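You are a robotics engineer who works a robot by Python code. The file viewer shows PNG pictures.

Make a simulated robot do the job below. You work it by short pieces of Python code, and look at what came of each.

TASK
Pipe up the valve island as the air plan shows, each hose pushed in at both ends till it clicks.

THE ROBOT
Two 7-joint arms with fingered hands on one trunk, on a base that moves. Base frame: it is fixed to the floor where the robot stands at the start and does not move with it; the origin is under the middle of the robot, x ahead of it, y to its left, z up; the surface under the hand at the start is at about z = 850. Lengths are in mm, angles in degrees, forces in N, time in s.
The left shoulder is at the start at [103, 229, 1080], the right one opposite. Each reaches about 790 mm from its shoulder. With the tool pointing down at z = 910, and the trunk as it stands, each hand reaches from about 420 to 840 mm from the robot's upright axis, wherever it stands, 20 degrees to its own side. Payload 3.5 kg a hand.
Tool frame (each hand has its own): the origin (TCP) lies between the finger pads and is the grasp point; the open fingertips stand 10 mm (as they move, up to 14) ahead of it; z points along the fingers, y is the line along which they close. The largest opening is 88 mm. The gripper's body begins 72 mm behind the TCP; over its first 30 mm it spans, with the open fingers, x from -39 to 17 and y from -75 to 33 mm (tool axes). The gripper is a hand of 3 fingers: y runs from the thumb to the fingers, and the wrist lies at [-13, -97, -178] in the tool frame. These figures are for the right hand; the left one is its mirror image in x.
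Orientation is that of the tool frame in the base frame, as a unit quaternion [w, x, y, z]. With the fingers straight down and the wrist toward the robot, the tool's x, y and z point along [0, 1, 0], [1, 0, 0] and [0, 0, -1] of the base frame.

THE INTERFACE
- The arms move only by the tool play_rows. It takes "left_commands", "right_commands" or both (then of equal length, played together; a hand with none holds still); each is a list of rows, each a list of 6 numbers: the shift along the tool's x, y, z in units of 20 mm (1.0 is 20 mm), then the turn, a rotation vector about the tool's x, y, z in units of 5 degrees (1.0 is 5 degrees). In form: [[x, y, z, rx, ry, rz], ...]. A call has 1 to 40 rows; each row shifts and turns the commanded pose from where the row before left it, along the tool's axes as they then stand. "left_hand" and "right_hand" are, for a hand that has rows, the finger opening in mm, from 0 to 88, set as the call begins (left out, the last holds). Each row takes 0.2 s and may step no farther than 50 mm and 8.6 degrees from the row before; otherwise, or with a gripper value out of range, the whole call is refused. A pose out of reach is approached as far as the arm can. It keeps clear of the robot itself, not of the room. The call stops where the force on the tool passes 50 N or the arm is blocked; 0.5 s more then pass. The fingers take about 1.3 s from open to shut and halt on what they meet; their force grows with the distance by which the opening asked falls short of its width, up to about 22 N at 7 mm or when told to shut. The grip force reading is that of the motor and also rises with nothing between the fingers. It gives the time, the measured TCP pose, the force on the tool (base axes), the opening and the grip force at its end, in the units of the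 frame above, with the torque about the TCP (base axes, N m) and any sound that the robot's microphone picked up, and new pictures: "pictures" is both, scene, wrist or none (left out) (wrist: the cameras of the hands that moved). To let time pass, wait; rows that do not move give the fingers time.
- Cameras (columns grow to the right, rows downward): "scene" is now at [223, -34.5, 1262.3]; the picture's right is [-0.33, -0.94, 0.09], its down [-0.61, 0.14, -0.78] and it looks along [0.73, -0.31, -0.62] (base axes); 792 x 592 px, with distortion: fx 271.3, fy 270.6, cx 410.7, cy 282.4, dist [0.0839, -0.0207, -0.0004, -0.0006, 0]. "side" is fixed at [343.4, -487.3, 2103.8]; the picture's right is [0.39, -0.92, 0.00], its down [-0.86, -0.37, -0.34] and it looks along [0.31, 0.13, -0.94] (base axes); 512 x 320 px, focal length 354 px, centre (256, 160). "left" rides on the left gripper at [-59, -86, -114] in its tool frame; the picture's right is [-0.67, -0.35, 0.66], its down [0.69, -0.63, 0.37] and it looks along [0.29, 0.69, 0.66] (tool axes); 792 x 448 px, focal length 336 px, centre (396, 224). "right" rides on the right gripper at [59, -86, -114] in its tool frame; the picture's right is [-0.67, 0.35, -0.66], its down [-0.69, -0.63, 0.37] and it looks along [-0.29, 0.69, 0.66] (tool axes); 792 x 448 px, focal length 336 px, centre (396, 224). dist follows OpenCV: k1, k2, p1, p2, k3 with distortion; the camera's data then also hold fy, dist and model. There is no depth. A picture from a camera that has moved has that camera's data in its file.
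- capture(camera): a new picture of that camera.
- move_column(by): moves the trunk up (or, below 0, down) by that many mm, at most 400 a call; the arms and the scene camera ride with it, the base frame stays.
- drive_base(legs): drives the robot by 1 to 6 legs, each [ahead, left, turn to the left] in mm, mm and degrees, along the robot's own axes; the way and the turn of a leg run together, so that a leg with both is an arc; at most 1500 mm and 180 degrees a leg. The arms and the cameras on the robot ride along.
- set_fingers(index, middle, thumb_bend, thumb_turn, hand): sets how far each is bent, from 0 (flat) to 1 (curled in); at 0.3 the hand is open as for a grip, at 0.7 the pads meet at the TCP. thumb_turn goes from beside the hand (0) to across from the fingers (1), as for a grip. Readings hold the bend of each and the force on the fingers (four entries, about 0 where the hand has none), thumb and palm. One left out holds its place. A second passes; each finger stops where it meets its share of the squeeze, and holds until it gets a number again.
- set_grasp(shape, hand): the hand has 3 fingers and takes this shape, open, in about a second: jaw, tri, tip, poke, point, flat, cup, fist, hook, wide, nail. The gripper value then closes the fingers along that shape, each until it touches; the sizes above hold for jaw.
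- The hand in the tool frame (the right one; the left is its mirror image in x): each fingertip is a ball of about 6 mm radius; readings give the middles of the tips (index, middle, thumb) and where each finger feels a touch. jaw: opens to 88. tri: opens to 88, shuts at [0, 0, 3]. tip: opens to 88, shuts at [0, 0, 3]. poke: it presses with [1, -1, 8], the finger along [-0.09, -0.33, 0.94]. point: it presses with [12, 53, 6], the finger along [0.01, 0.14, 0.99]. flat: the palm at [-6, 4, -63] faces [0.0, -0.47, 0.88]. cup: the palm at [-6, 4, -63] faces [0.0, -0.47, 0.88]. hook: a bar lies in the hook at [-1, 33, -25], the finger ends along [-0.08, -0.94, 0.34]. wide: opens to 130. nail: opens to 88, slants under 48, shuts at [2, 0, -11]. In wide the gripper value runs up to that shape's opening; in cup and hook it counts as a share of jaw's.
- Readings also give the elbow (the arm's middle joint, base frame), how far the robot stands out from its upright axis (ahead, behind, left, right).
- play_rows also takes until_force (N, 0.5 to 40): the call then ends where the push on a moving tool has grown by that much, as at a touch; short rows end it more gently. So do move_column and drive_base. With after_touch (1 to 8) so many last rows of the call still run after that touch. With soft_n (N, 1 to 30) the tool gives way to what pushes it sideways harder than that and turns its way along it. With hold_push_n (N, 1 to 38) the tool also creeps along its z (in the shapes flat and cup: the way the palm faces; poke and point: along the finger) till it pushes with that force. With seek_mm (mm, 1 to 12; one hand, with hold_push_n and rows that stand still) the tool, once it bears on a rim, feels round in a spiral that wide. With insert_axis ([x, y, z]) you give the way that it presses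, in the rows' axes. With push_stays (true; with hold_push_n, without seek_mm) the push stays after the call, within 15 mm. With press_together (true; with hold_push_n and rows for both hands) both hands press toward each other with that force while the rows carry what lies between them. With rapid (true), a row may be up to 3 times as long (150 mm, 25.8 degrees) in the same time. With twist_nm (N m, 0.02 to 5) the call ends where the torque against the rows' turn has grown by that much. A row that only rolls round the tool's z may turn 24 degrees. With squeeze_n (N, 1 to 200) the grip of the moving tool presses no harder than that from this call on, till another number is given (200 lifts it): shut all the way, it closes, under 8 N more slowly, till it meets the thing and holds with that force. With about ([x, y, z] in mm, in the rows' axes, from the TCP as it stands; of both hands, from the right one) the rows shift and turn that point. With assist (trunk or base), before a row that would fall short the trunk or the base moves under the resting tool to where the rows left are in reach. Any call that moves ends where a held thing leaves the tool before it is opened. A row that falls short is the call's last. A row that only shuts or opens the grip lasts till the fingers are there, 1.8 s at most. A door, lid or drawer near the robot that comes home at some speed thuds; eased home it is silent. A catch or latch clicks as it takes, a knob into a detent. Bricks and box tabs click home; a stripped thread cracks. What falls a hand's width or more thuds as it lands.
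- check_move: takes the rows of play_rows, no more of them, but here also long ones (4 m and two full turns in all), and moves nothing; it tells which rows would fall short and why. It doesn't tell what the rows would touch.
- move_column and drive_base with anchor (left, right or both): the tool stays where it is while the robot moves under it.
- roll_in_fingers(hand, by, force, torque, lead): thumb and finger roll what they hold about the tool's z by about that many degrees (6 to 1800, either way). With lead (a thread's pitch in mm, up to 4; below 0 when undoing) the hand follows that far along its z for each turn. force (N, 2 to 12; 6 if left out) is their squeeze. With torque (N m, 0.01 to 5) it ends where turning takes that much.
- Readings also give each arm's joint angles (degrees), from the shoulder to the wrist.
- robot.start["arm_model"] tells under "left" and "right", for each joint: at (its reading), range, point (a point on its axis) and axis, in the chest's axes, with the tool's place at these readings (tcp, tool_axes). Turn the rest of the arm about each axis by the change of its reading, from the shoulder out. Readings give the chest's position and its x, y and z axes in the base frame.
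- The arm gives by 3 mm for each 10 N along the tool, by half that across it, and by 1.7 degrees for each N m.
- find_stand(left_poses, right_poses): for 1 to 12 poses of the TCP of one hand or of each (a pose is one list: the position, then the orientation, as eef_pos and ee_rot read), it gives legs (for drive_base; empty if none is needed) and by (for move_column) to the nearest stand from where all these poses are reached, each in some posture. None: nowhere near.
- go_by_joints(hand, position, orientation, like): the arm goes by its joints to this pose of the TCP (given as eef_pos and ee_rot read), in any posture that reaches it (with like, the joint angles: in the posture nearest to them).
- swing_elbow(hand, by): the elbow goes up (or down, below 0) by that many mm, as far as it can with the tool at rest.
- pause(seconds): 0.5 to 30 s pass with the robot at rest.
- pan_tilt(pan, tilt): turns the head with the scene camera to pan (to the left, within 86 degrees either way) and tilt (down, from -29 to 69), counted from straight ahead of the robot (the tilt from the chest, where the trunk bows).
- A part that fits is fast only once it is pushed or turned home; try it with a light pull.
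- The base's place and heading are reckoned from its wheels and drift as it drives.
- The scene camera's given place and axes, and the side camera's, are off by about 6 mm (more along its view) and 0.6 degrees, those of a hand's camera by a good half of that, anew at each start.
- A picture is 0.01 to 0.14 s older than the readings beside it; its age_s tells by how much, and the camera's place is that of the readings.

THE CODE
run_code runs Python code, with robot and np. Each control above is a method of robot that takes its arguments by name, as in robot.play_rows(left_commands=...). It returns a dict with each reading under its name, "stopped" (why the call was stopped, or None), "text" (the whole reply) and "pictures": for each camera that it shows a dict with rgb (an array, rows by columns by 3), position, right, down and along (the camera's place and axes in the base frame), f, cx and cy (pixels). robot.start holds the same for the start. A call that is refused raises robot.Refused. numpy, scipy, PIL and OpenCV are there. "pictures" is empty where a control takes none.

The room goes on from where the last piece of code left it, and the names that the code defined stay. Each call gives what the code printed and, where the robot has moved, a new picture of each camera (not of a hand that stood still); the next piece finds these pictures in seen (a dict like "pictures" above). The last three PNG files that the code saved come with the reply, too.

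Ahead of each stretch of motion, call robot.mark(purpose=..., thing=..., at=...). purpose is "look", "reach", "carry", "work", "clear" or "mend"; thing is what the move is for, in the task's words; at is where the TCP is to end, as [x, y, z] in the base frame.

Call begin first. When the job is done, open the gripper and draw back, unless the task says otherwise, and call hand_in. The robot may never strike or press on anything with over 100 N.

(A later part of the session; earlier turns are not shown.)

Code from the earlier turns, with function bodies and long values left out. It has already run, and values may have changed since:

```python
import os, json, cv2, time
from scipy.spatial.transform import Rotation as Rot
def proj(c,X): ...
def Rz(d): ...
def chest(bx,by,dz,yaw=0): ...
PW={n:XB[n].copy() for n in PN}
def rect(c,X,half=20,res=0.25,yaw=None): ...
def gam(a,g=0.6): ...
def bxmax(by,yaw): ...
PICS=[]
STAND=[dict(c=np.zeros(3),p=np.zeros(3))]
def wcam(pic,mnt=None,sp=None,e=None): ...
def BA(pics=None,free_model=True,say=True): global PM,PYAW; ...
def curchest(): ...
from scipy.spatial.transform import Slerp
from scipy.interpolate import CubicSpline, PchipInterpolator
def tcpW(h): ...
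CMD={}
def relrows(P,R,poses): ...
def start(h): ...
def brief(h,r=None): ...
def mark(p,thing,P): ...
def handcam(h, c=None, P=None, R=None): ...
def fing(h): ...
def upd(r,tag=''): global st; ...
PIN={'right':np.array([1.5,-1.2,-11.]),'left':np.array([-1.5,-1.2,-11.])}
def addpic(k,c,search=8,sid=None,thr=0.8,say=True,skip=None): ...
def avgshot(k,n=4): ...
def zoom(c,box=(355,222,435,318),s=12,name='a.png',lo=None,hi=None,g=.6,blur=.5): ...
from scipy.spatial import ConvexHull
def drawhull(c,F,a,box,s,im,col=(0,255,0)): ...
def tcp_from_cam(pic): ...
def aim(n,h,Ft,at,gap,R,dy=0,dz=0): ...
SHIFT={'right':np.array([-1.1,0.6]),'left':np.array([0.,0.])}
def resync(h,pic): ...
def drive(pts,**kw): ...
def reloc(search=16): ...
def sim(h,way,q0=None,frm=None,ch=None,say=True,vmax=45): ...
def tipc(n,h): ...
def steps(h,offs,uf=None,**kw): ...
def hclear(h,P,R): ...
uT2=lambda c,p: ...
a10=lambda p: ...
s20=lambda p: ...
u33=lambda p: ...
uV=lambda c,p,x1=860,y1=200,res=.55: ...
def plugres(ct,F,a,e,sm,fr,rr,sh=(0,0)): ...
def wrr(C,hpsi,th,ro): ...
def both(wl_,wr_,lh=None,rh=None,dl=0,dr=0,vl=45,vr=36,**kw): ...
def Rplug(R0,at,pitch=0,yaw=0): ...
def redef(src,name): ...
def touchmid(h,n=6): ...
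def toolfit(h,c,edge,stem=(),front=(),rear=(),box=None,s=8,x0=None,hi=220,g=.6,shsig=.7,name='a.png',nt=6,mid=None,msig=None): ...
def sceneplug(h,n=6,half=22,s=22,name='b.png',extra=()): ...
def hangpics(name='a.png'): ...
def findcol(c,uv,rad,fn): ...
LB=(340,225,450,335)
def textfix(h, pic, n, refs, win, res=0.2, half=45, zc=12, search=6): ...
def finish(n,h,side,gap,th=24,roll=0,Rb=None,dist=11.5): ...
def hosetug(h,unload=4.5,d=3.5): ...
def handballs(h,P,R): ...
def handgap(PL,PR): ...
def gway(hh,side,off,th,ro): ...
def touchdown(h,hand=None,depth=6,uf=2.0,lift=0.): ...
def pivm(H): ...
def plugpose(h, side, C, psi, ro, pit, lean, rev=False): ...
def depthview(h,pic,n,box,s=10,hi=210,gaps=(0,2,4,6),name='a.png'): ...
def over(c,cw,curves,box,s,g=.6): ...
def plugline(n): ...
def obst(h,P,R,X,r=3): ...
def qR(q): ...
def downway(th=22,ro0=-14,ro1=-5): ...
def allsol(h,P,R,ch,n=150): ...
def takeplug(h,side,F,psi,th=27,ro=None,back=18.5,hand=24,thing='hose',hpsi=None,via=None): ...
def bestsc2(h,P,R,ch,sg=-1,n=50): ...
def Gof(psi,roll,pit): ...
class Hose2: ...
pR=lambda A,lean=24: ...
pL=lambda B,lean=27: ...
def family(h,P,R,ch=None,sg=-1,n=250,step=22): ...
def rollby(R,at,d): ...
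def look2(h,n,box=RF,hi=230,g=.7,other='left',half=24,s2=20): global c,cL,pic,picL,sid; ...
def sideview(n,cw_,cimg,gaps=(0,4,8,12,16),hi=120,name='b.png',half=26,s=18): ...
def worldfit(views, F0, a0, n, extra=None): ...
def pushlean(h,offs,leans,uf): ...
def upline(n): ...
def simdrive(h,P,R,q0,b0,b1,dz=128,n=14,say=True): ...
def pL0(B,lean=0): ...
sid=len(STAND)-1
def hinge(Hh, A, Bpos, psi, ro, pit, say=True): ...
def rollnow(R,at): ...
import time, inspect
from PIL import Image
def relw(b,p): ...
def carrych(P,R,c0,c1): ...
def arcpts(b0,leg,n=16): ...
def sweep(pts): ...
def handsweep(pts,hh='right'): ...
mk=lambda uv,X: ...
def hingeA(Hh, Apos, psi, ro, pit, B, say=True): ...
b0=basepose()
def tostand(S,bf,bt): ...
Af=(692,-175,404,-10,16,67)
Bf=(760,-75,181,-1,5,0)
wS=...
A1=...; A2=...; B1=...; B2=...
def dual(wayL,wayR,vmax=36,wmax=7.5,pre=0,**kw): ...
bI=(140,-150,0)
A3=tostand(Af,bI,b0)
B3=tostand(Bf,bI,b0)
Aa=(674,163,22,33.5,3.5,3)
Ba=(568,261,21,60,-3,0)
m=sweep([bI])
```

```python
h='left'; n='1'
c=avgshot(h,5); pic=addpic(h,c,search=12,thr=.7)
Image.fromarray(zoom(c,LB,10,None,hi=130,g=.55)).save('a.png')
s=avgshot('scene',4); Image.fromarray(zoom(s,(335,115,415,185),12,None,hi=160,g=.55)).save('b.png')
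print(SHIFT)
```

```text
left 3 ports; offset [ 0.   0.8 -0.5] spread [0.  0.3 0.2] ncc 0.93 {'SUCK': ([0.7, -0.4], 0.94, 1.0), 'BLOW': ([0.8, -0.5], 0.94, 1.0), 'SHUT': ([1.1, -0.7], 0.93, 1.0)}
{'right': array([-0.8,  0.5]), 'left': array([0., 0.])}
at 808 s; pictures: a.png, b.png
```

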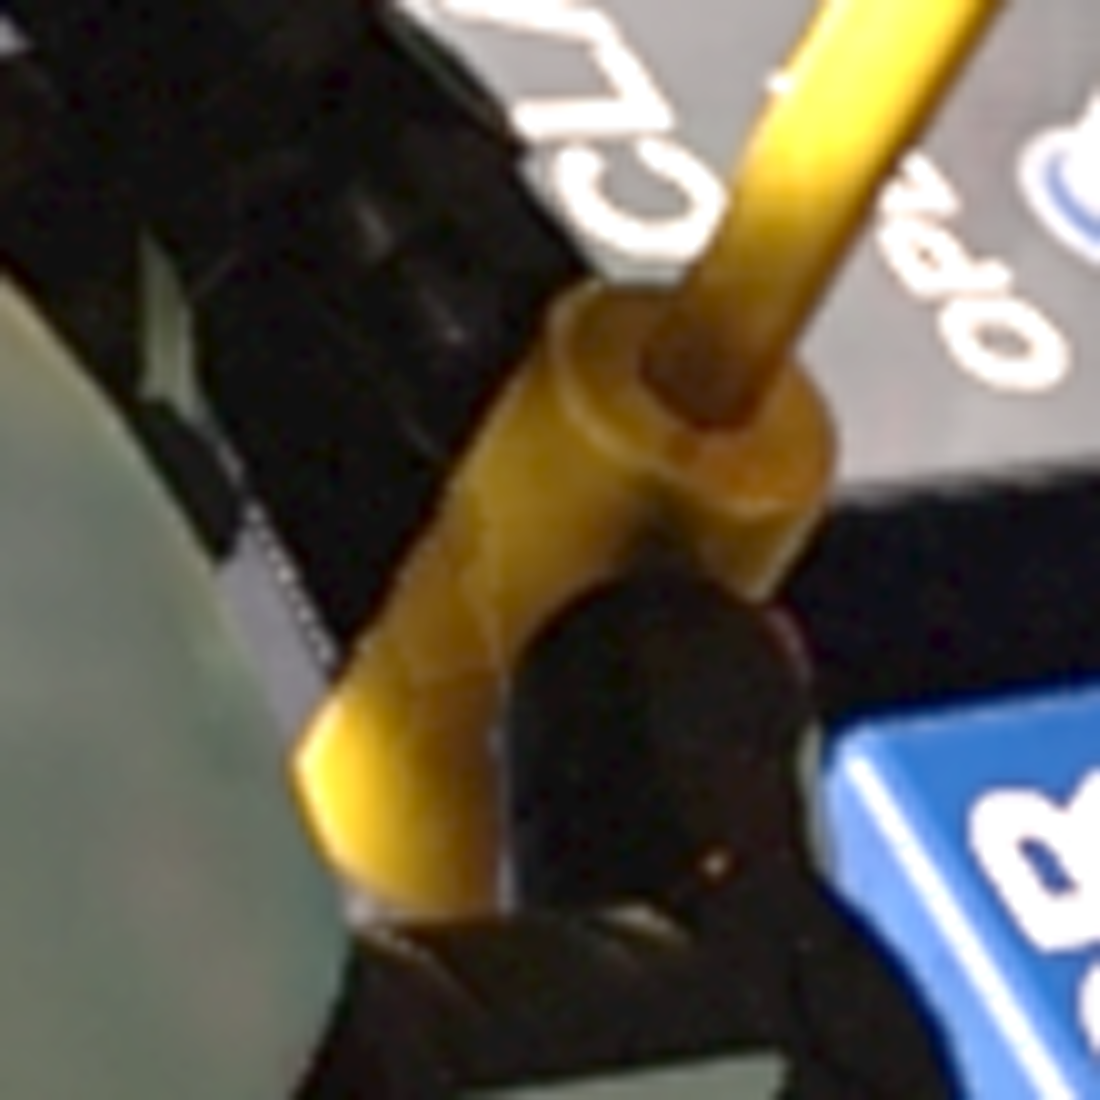

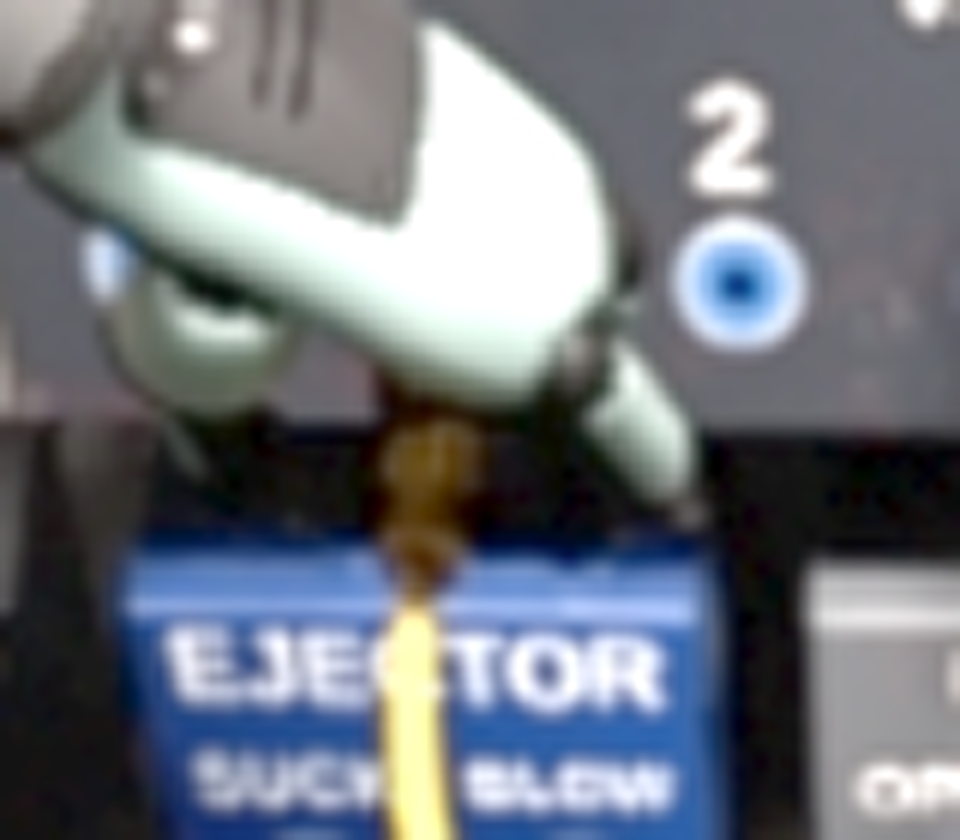

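```python
a0=np.array([np.cos(np.radians(26)),0,np.sin(np.radians(26))]); F0=PIN[h]+18*a0
Ft,at=toolfit(h,c,[(530,355),(470,455),(420,540),(370,635),(322,712),(815,522),(790,565),(770,594)],front=[(294,772),(312,835),(345,885),(400,912)],rear=[(548,330),(570,293),(620,284),(820,398),(836,450),(570,405),(650,478),(750,518),(812,497)],box=LB,s=10,x0=(F0,a0),hi=130,g=.55,nt=3)
sid=len(STAND)-1; BA([p for p in PICS if p['s']==sid],free_model=False); resync(h,pic); tipc(n,h)
cw_,bx=sceneplug(h)
```

```text
Traceback (most recent call last):
  File "code541", line 2, in <module>
    Ft,at=toolfit(h,c,[(530,355),(470,455),(420,540),(370,635),(322,712),(815,522),(790,565),(770,594)],front=[(294,772),(312,835),(345,885),(400,912)],rear=[(548,330),(570,293),(620,284),(820,398),(836,450),(570,405),(650,478),(750,518),(812,497)],box=LB,s=10,x0=(F0,a0),hi=130,g=.55,nt=3)
          ~~~~~~~^^^^^^^^^^^^^^^^^^^^^^^^^^^^^^^^^^^^^^^^^^^^^^^^^^^^^^^^^^^^^^^^^^^^^^^^^^^^^^^^^^^^^^^^^^^^^^^^^^^^^^^^^^^^^^^^^^^^^^^^^^^^^^^^^^^^^^^^^^^^^^^^^^^^^^^^^^^^^^^^^^^^^^^^^^^^^^^^^^^^^^^^^^^^^^^^^^^^^^^^^^^^^^^^^^^^^^^^^^^^^^^^^^^^^^^^^^^^^^^^^^^^^^^^^^^^^^^^^^^^^^^^^^^^^^^^^
  File "code333", line 6, in plugres
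    if len(fr): r.append(hd(ct,circ(F,a,0,SR-.2),fr+sh)/.5)
                         ~~^^^^^^^^^^^^^^^^^^^^^^^^^^^^
TypeError: 'int' object is not callable
at 808 s; pictures: none, as the robot has not moved
```

```python
import linecache,re
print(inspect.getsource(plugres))
srcs={k:''.join(v[2]) for k,v in linecache.cache.items() if str(k).startswith('code') and len(v)>2}
print(len(srcs))
for k,v in srcs.items():
    if 'def hd(' in v:
        i=v.index('def hd('); print(k,v[i:i+600])
# any other helper functions shadowed?
import ast
defs={}
for k,v in srcs.items():
    try: T=ast.parse(v)
    except Exception: continue
    for nd in T.body:
        if isinstance(nd,ast.FunctionDef): defs[nd.name]=(k,ast.get_source_segment(v,nd))
print([nm for nm in defs if not callable(globals().get(nm))])
```

```text
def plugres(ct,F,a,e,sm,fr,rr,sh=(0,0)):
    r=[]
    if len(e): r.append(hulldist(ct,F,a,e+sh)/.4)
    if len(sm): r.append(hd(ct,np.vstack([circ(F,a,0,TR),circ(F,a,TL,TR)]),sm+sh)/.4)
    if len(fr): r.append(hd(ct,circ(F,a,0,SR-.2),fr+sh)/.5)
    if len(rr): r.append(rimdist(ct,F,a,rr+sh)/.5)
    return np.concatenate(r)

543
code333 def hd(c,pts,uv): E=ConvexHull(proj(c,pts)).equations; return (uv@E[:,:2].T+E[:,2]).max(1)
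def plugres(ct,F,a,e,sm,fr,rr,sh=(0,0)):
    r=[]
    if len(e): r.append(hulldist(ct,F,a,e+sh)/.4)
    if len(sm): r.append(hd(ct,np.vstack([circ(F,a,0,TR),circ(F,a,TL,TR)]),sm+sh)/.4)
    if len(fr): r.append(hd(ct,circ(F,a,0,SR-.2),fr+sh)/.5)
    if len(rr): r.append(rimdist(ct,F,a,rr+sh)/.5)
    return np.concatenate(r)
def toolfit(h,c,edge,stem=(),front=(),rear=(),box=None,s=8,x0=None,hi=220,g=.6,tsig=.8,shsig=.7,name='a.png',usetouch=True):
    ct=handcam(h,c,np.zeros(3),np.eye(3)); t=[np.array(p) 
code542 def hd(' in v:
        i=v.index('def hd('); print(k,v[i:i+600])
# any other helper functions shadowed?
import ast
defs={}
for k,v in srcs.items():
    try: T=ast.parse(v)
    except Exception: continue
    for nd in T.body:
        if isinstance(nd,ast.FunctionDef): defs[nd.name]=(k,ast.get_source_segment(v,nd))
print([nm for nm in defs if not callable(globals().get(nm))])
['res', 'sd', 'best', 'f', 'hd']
at 808 s; pictures: none, as the robot has not moved
```

```python
def hd(c,pts,uv): E=ConvexHull(proj(c,pts)).equations; return (uv@E[:,:2].T+E[:,2]).max(1)
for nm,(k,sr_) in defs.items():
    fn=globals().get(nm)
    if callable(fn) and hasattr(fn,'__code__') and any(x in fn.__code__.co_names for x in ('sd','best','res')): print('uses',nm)
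Ft,at=toolfit(h,c,[(530,355),(470,455),(420,540),(370,635),(322,712),(815,522),(790,565),(770,594)],front=[(294,772),(312,835),(345,885),(400,912)],rear=[(548,330),(570,293),(620,284),(820,398),(836,450),(570,405),(650,478),(750,518),(812,497)],box=LB,s=10,x0=(F0,a0),hi=130,g=.55,nt=3)
sid=len(STAND)-1; BA([p for p in PICS if p['s']==sid],free_model=False); resync(h,pic); tipc(n,h)
cw_,bx=sceneplug(h)
```

```text
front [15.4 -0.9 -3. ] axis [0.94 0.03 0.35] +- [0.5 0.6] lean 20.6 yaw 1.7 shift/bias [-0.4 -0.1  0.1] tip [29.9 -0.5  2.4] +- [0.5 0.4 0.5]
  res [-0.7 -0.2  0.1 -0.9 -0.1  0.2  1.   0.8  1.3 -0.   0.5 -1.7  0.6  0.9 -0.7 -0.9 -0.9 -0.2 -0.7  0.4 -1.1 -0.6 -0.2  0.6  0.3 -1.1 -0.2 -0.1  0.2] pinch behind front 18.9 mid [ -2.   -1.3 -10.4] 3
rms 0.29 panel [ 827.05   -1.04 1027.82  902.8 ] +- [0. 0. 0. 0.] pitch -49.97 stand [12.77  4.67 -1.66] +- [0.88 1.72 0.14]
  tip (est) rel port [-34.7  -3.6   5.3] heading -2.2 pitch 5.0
at 808 s; pictures: a.png, b.png
```

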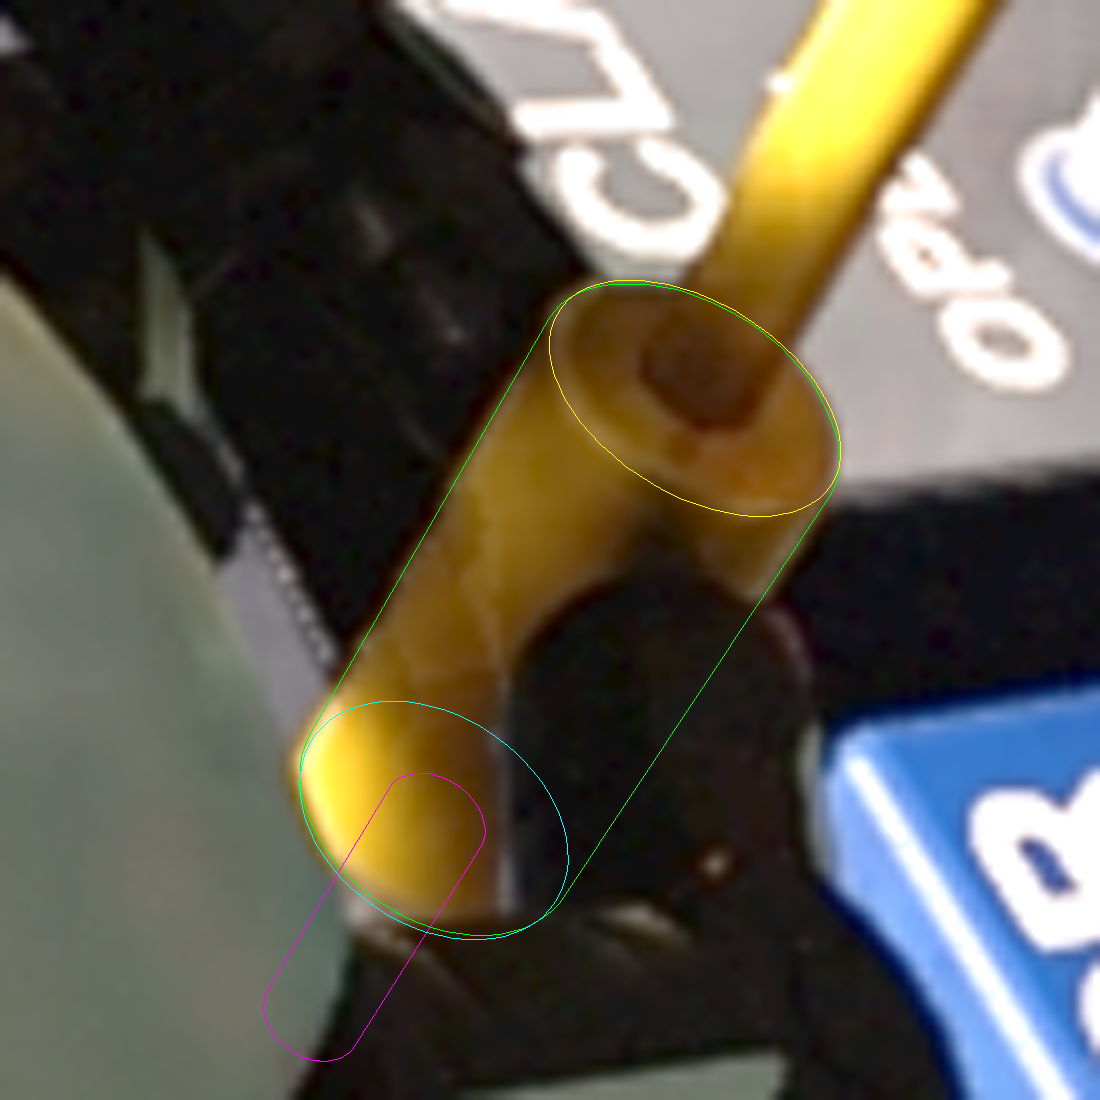

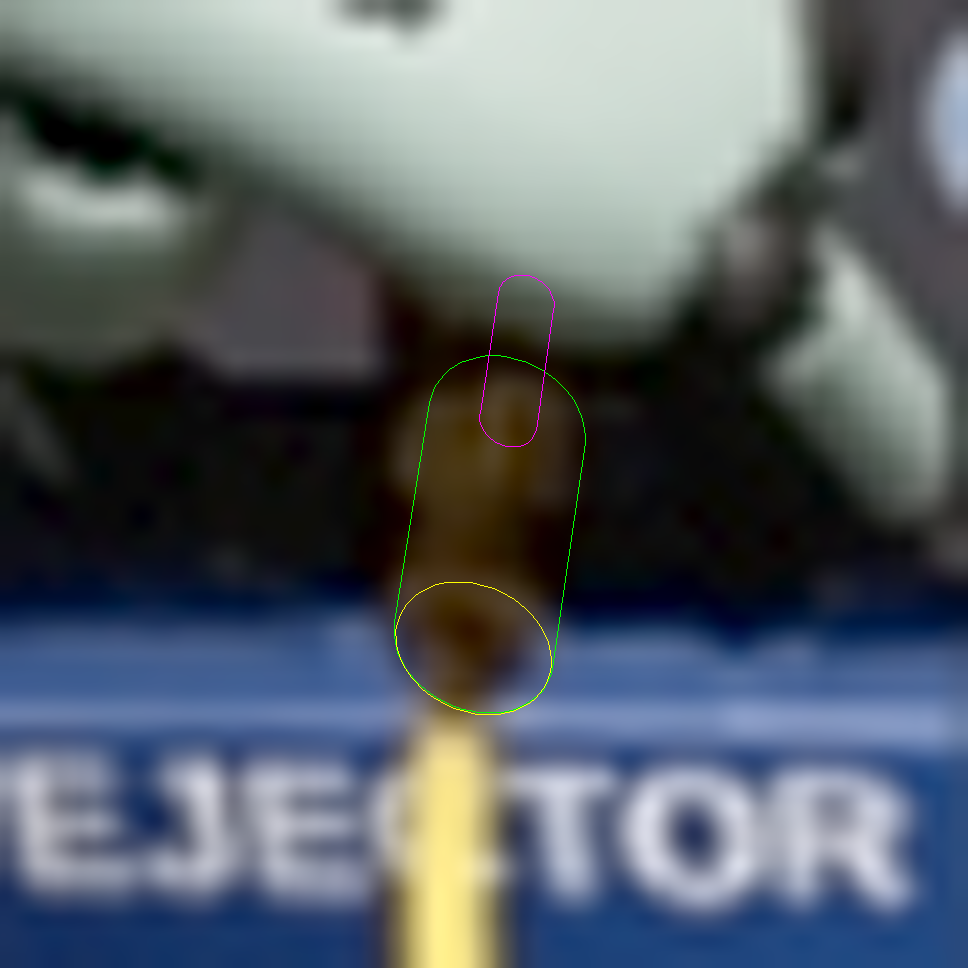

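```python
print('cam',tcp_from_cam(pic)[0].round(1),'read',tcpW(h)[0].round(1),'used',start(h)[0].round(1))
P,R=start(h); Rn=Rz(2)@R
Pn,_=aim(n,h,Ft,at,7,Rn,0,0.8)
PRr,RRr=start('right')
print(hclear(h,Pn,Rn)); mark('carry','yellow hose',Pn)
r=dual([(Pn,Rn)],[(PRr+[32,2,14],RRr)],vmax=10)
def relook(h,n,box=LB,hi=130,g=.55,k=5):
    global c,pic,sid
    sid=len(STAND)-1; c=avgshot(h,k); pic=addpic(h,c,search=12,thr=.7)
    BA([p for p in PICS if p['s']==sid][-10:],free_model=False)
    if len(pic['obs']): resync(h,pic); print('cam',tcp_from_cam(pic)[0].round(1),'read',tcpW(h)[0].round(1),'used',start(h)[0].round(1))
    tipc(n,h); ct=handcam(h,c,np.zeros(3),np.eye(3)); ct['cx']-=SHIFT[h][0]; ct['cy']-=SHIFT[h][1]
    Image.fromarray(drawhull(ct,Ft,at,box,10,zoom(c,box,10,None,hi=hi,g=g))).save('a.png')
relook(h,n); cw_,bx=sceneplug(h)
```

```text
cam [ 767.1  -77.1 1022.3] read [ 767.   -78.3 1022.1] used [ 767.   -77.5 1022.3]
[120. 105.  50.  47.  41.  40.  39. 100.]
rows 6
left t=810.2 P=[ 792.8  -75.8 1019.5] F=[ 0.2  1.  -0.1] M=[-0.04 -0.02  0.02] w=9.0 g=9.8 q=[ 85  40 -62  66 112 -66 -42] el=[ 486.  177. 1170.] err=[-2.  -0.4  1.7] 0.3deg
  tips [[-2.9, 9.3, -11.5], [7.0, -1.1, -49.4], [-2.2, -12.1, -12.2]] ff [7.9, 0.0, 0.0, 0.0, 7.9, 0.0] touch [[-1.8, 5.1, -10.3], None, [-0.6, -7.8, -9.7]]
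right t=810.2 P=[ 732.7 -173.7 1270.5] F=[ 0.3  0.  -0.9] M=[ 0.03  0.01 -0.01] w=7.7 g=9.7 q=[ 62  25 -19 111  44 -55 -49] el=[ 464. -456. 1048.] err=[1.9 0.6 0. ] 0.0deg
  tips [[2.6, 8.8, -10.4], [-6.8, -2.0, -50.5], [3.1, -13.3, -12.0]] ff [8.6, 0.1, 0.0, 0.0, 8.7, 0.0] touch [[3.2, 4.9, -9.3], None, [3.3, -7.6, -9.9]]
left 5 ports; offset [-0.  -1.6 -2.6] spread [0.1 3.  1.4] ncc 0.88 
rms 0.48 panel [ 827.05   -1.04 1027.82  902.8 ] +- [0. 0. 0. 0.] pitch -49.97 stand [13.5   5.21 -1.67] +- [0.6  1.16 0.1 ]
cam [ 794.3  -75.6 1018.8] read [ 793.5  -75.4 1019.5] used [ 794.3  -75.5 1018.7]
  tip (est) rel port [-7.5 -0.2  1.8] heading -0.2 pitch 5.1
at 810 s; pictures: scene, right, left, side, a.png, b.png
```

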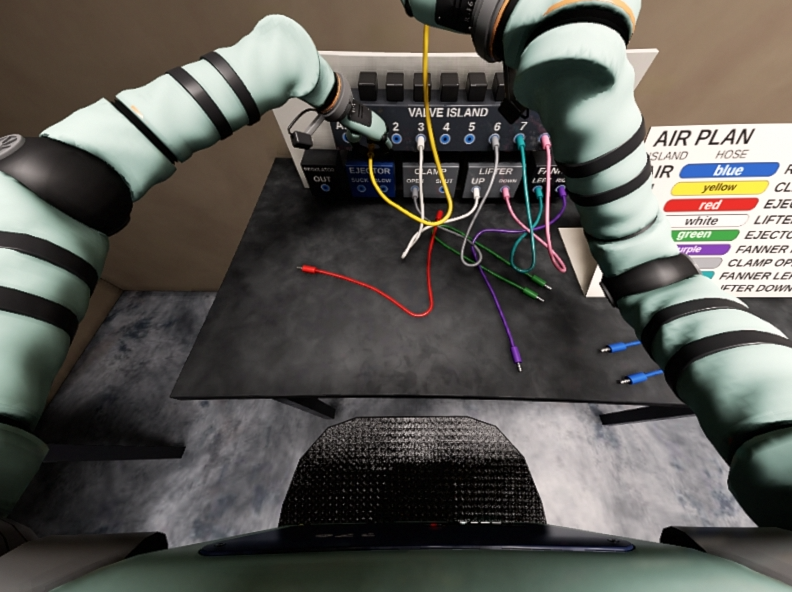

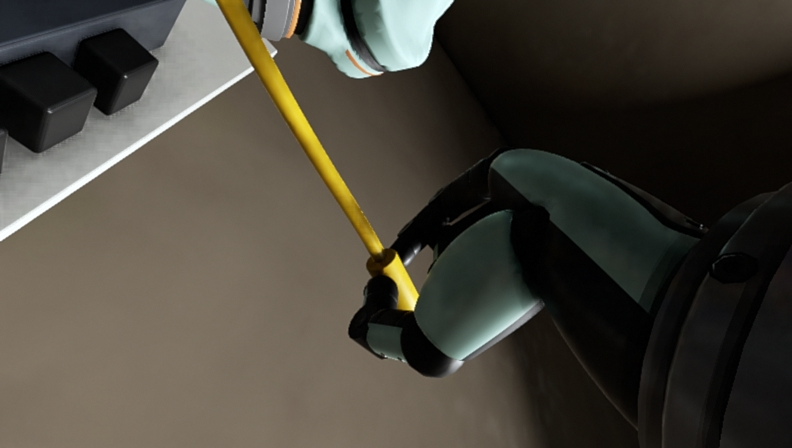

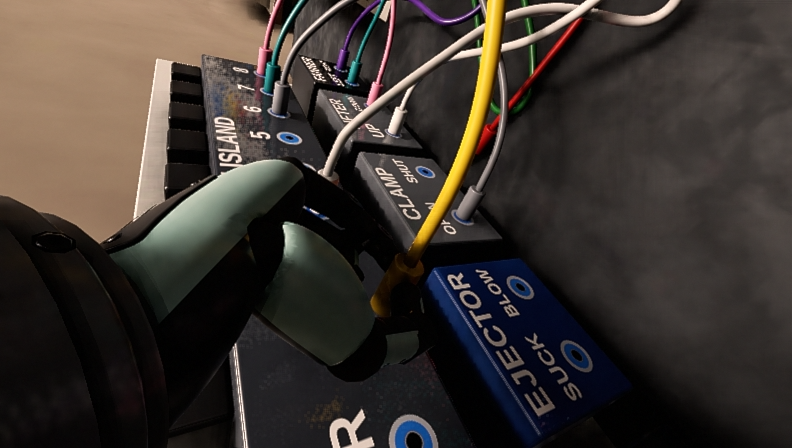

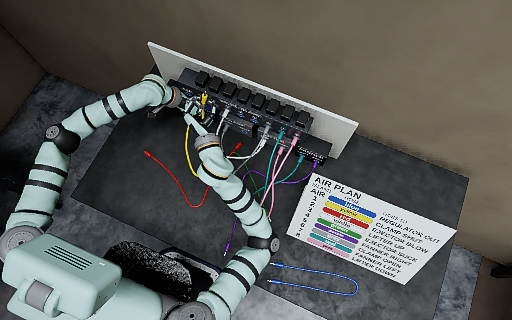

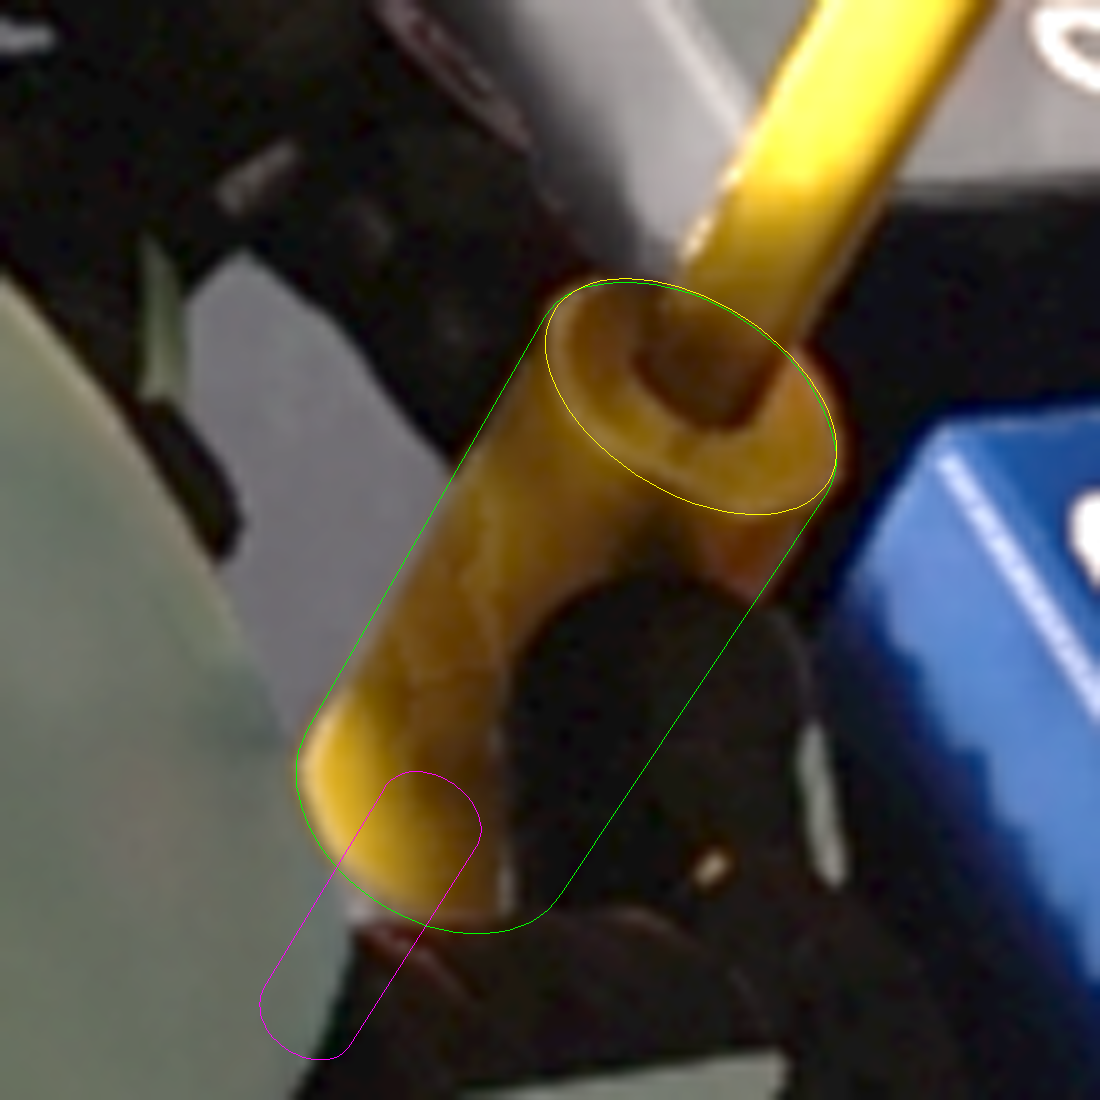

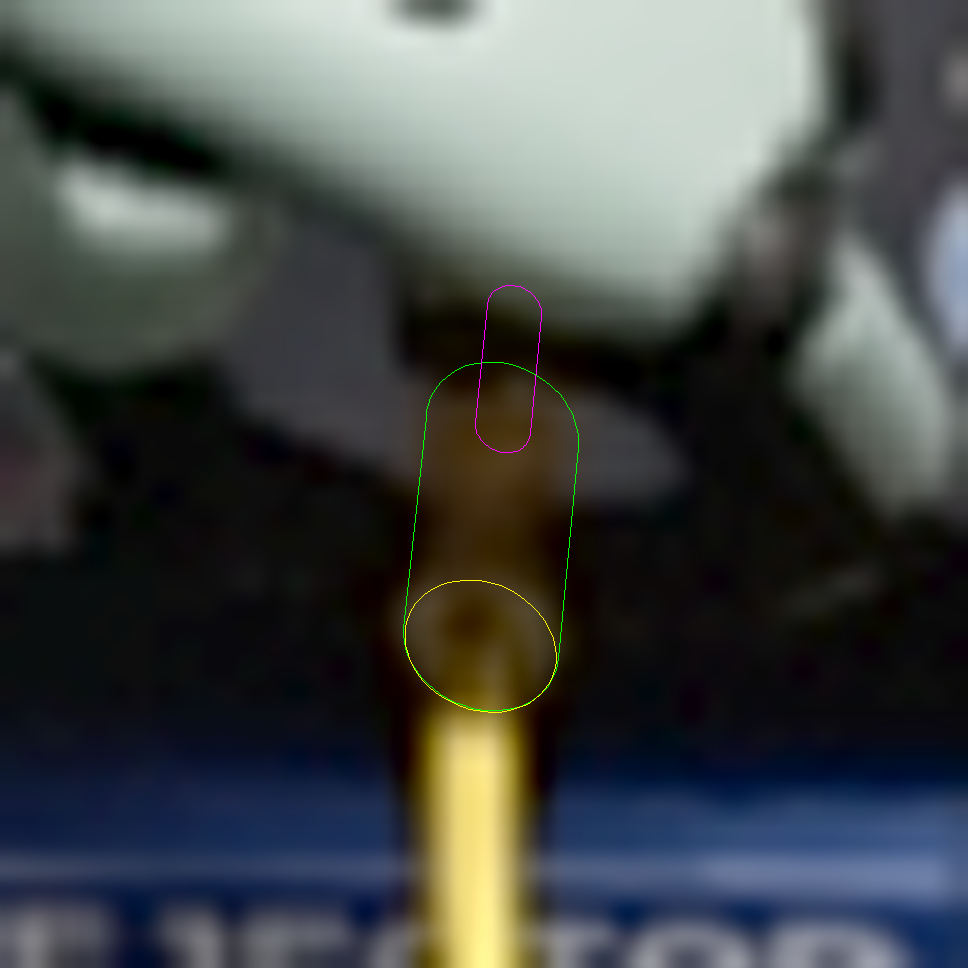

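```python
cw=wcam(pic)
for k_,v in pic['obs'].items(): print(k_,np.round(v,1),(v-proj(cw,PW[k_])[0]).round(2))
print(pic['e'].round(2))
ims=[]
for k_ in ('AIR','SUCK','BLOW','5'):
    im=gam(rect(cw,PW[k_],16,.08),.6).copy(); m_=im.shape[0]//2
    for r_ in (3.2,7.5,11): cv2.circle(im,(m_,m_),int(r_/.08),(255,255,0),1)
    ims.append(im)
Image.fromarray(np.hstack(ims)).save('a.png')
```

```text
AIR [413.8 441.3] [-0.   -0.48]
5 [289.5 138.1] [-0.12  0.05]
SUCK [576.4 355.6] [0.13 0.32]
BLOW [520.2 287.2] [0.  0.1]
SHUT [425.4 172. ] [-0.02 -0.13]
[-0.27  1.29  0.12 -0.01  0.11  0.13]
at 810 s; pictures: a.png
```

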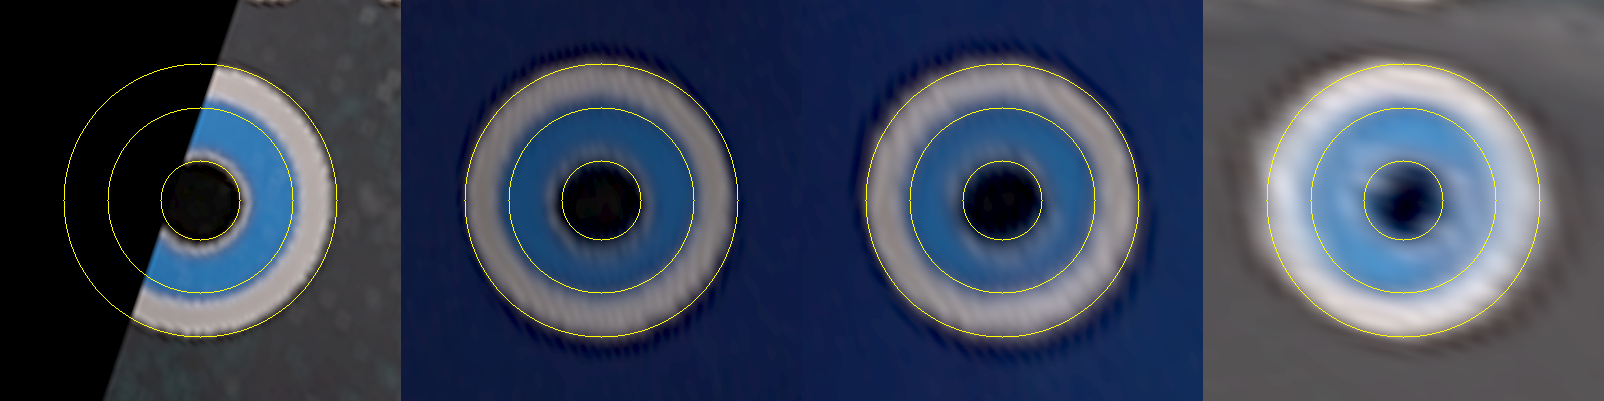

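```python
mark('work','yellow hose',start(h)[0]+[22,0,0])
r=steps(h,[(3,0,-1.3),(6,0,-1.5),(8.5,0,-1.4),(11,0,-1.2)],uf=3.5)
relook(h,n,k=3)
```

```text
left t=811.4 P=[ 804.   -76.2 1015.9] F=[-0.2  0.   0.3] M=[ 0.02  0.02 -0.03] w=8.9 g=10.0 q=[ 85  38 -62  61 114 -67 -45] el=[ 493.  164. 1171.] err=[-1.3 -0.5 -1.6] 0.1deg
   left_touch : [[-3.2, 4.5, -10.3], None, [-2.5, -7.9, -10.4]]
   right_touch : [[3.2, 5.6, -9.8], None, [3.6, -8.3, -9.4]]
   left joints allow a turn about the tool's z of : [30.0, -180.0]
  tips [[-2.9, 9.3, -11.5], [7.0, -1.1, -49.4], [-3.4, -11.6, -12.0]] ff [7.2, 0.0, 0.0, 0.0, 6.9, 0.1] touch [[-3.2, 4.5, -10.3], None, [-2.5, -7.9, -10.4]]
left 5 ports; offset [0.1 3.2 0.7] spread [0.  2.6 2.1] ncc 0.89 
rms 0.45 panel [ 827.05   -1.04 1027.82  902.8 ] +- [0. 0. 0. 0.] pitch -49.97 stand [12.99  5.01 -1.68] +- [0.49 0.94 0.08]
cam [ 805.3  -76.5 1017.1] read [ 803.6  -76.5 1015.9] used [ 804.9  -76.3 1016.9]
  tip (est) rel port [ 3.2 -0.7  0. ] heading -0.2 pitch 5.1
at 812 s; pictures: scene, left, side, a.png
```

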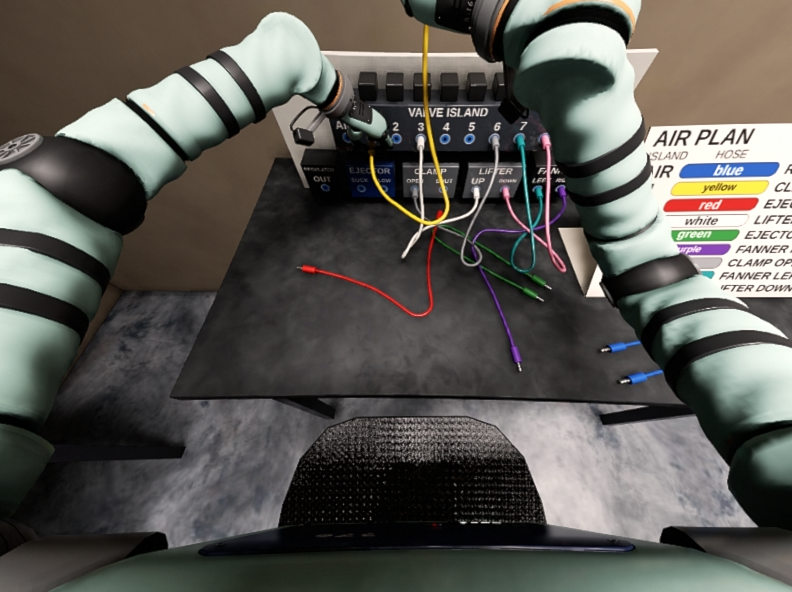

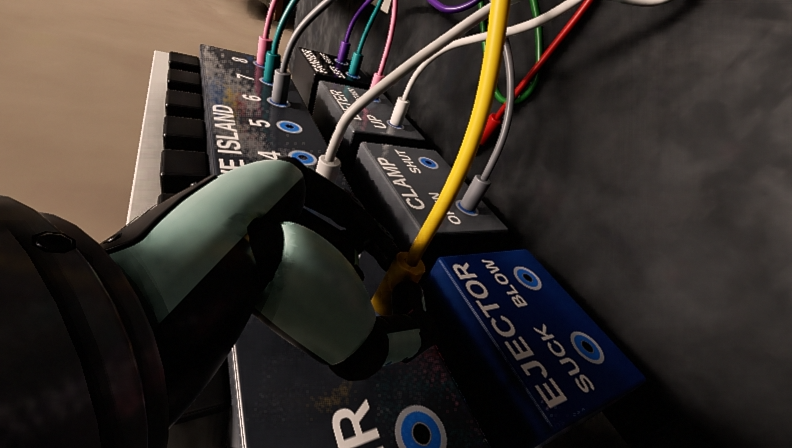

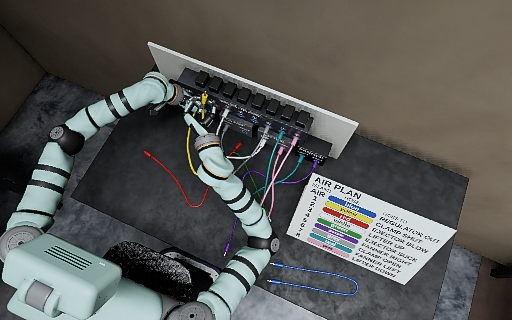

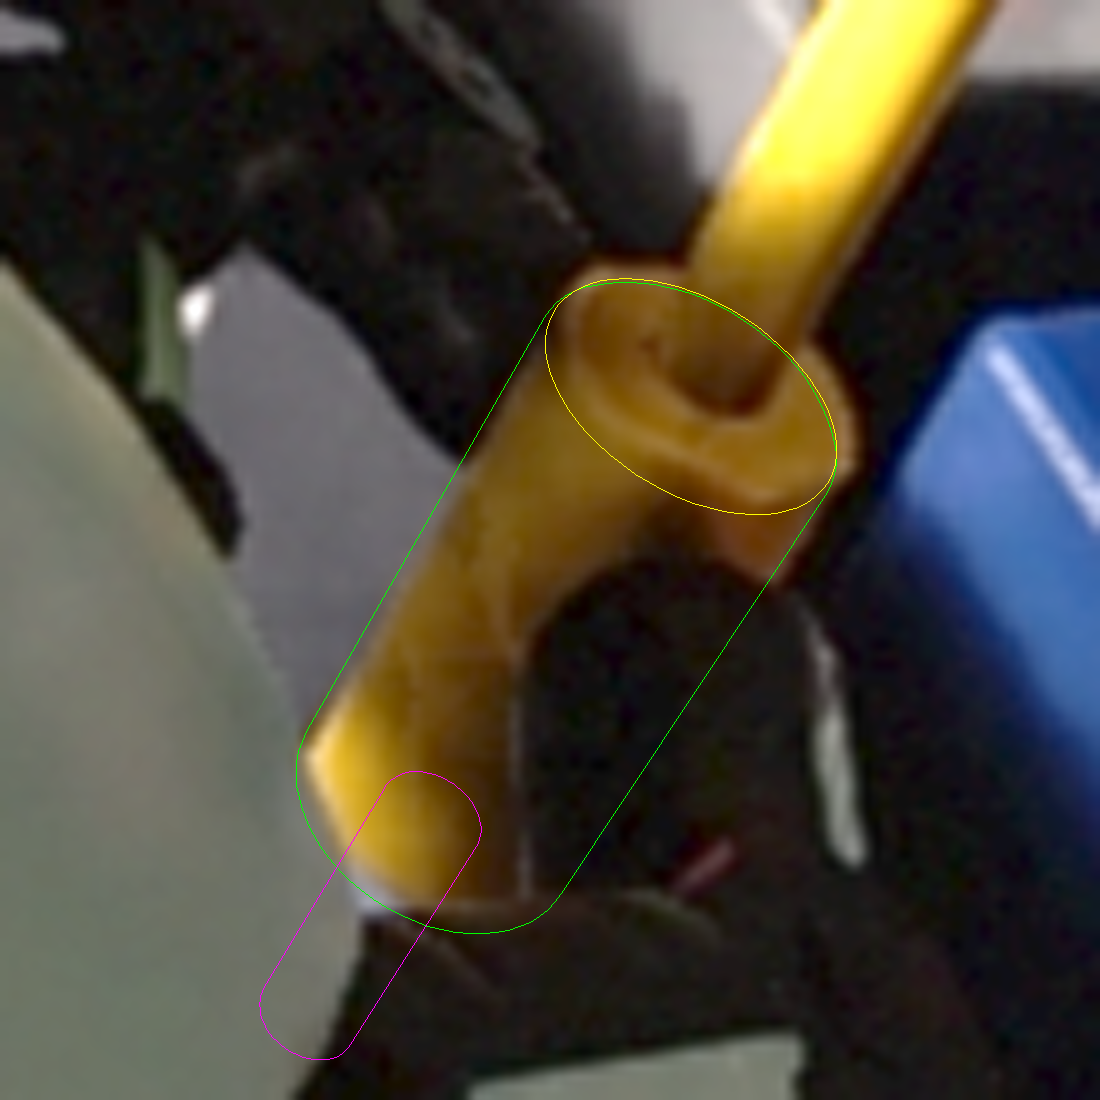

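```python
r=pushlean(h,[(1.5,.3,.9),(3,.5,1.8),(5,.6,2.5),(7,.6,2.7),(9,.6,2.7)],[0,0,0,0,0],uf=8)
relook(h,n,k=3)
```

```text
left t=813.0 P=[ 811.7  -77.8 1019.6] F=[-3.9  0.  -1.8] M=[ 0.02  0.   -0.05] w=8.6 g=22.1 q=[ 86  36 -61  57 115 -68 -47] el=[ 497.  155. 1173.] err=[-2.3 -2.  -0. ] 0.1deg
   left_touch : [[0.5, 4.8, -7.5], None, [-0.5, -8.9, -9.5]]
   right_touch : [[2.2, 5.2, -9.6], None, [1.1, -8.3, -10.2]]
   left joints allow a turn about the tool's z of : [20.0, -180.0]
  tips [[-2.9, 9.3, -11.5], [7.0, -1.1, -49.4], [-3.4, -11.6, -12.0]] ff [20.8, 0.0, 0.0, 0.0, 19.9, 0.0] touch [[0.5, 4.8, -7.5], None, [-0.5, -8.9, -9.5]]
left 6 ports; offset [-0.  -0.9  0.3] spread [0.  0.5 0.8] ncc 0.87 
rms 0.5 panel [ 827.05   -1.04 1027.82  902.8 ] +- [0. 0. 0. 0.] pitch -49.97 stand [12.97  4.9  -1.66] +- [0.44 0.84 0.07]
cam [ 812.4  -77.  1019.6] read [ 811.6  -77.6 1019.6] used [ 812.6  -76.8 1019.6]
  tip (est) rel port [10.9 -1.2  2.7] heading -0.3 pitch 5.1
at 813 s; pictures: scene, left, side, a.png
```

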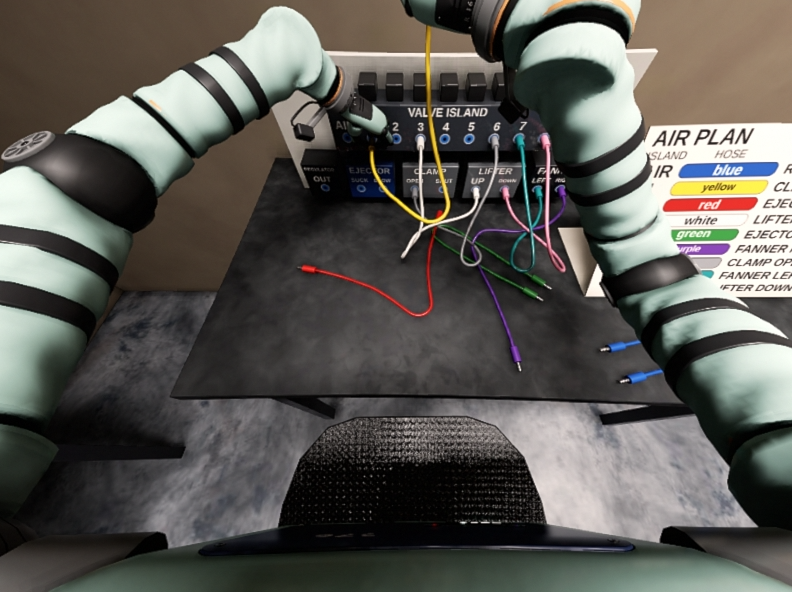

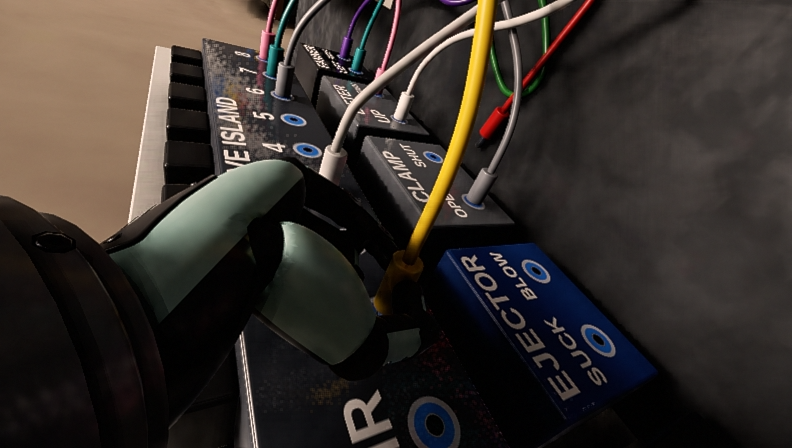

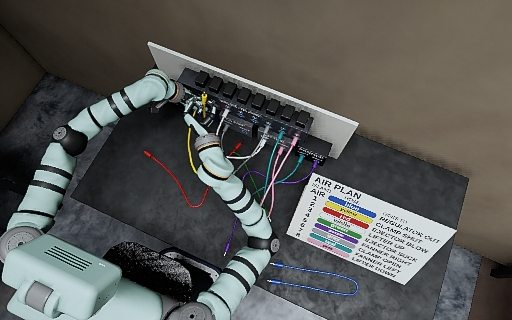

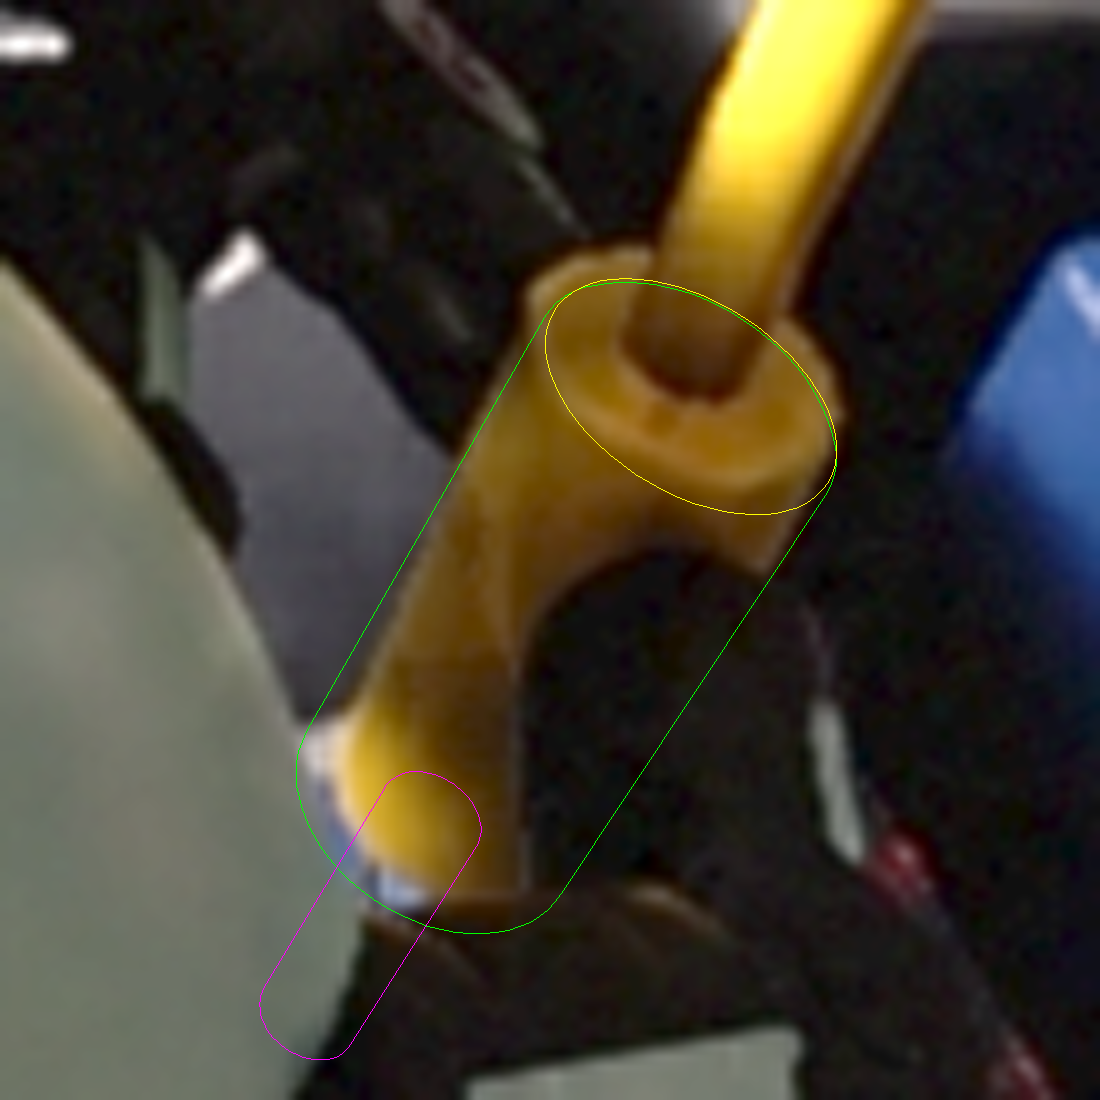

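```python
r=pushlean(h,[(2.5,.6,-.3),(5,.8,-.4),(7.5,.8,-.4),(10,.8,-.4),(12,.8,-.4)],[0,0,0,0,0],uf=14)
relook(h,n,k=3); depthview(h,pic,n,LB,hi=130)
```

```text
left t=815.1 P=[ 819.9  -76.6 1020.4] F=[-9.6  1.5 -0.5] M=[ 0.02 -0.03 -0.03] w=9.6 g=21.8 q=[ 86  34 -60  52 116 -69 -50] el=[ 503.  143. 1172.] err=[-4.7 -0.3  1.2] 0.4deg
  STOPPED: stopped in row 5 (left hand): the force on the tool changed by as much as was asked; the commanded pose now lies on the row's line, as far along as the tool got
   left_touch : [[0.3, 4.7, -6.6], None, [-4.4, -8.7, -10.4]]
   right_touch : [[2.0, 4.9, -10.1], None, [2.2, -7.9, -10.2]]
   left joints allow a turn about the tool's z of : [20.0, -170.0]
   stopped in row 5 (left hand) : the force on the tool changed by as much as was asked; the commanded pose now lies on the row's line, as far along as the tool got
  tips [[-2.9, 9.3, -11.5], [7.0, -1.1, -49.4], [-5.5, -12.4, -13.2]] ff [18.5, 0.0, 0.0, 0.0, 21.8, 0.1] touch [[0.3, 4.7, -6.6], None, [-4.4, -8.7, -10.4]]
left 6 ports; offset [0.  1.9 1.6] spread [0.  0.9 0.9] ncc 0.77 
rms 0.54 panel [ 827.05   -1.04 1027.82  902.8 ] +- [0. 0. 0. 0.] pitch -49.97 stand [12.83  4.57 -1.64] +- [0.4  0.77 0.06]
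cam [ 820.1  -76.8 1019.9] read [ 819.8  -76.7 1020.4] used [ 820.   -76.8 1020. ]
  tip (est) rel port [18.2 -1.2  3.2] heading -0.7 pitch 5.2
at 815 s; pictures: scene, left, side, a.png
```

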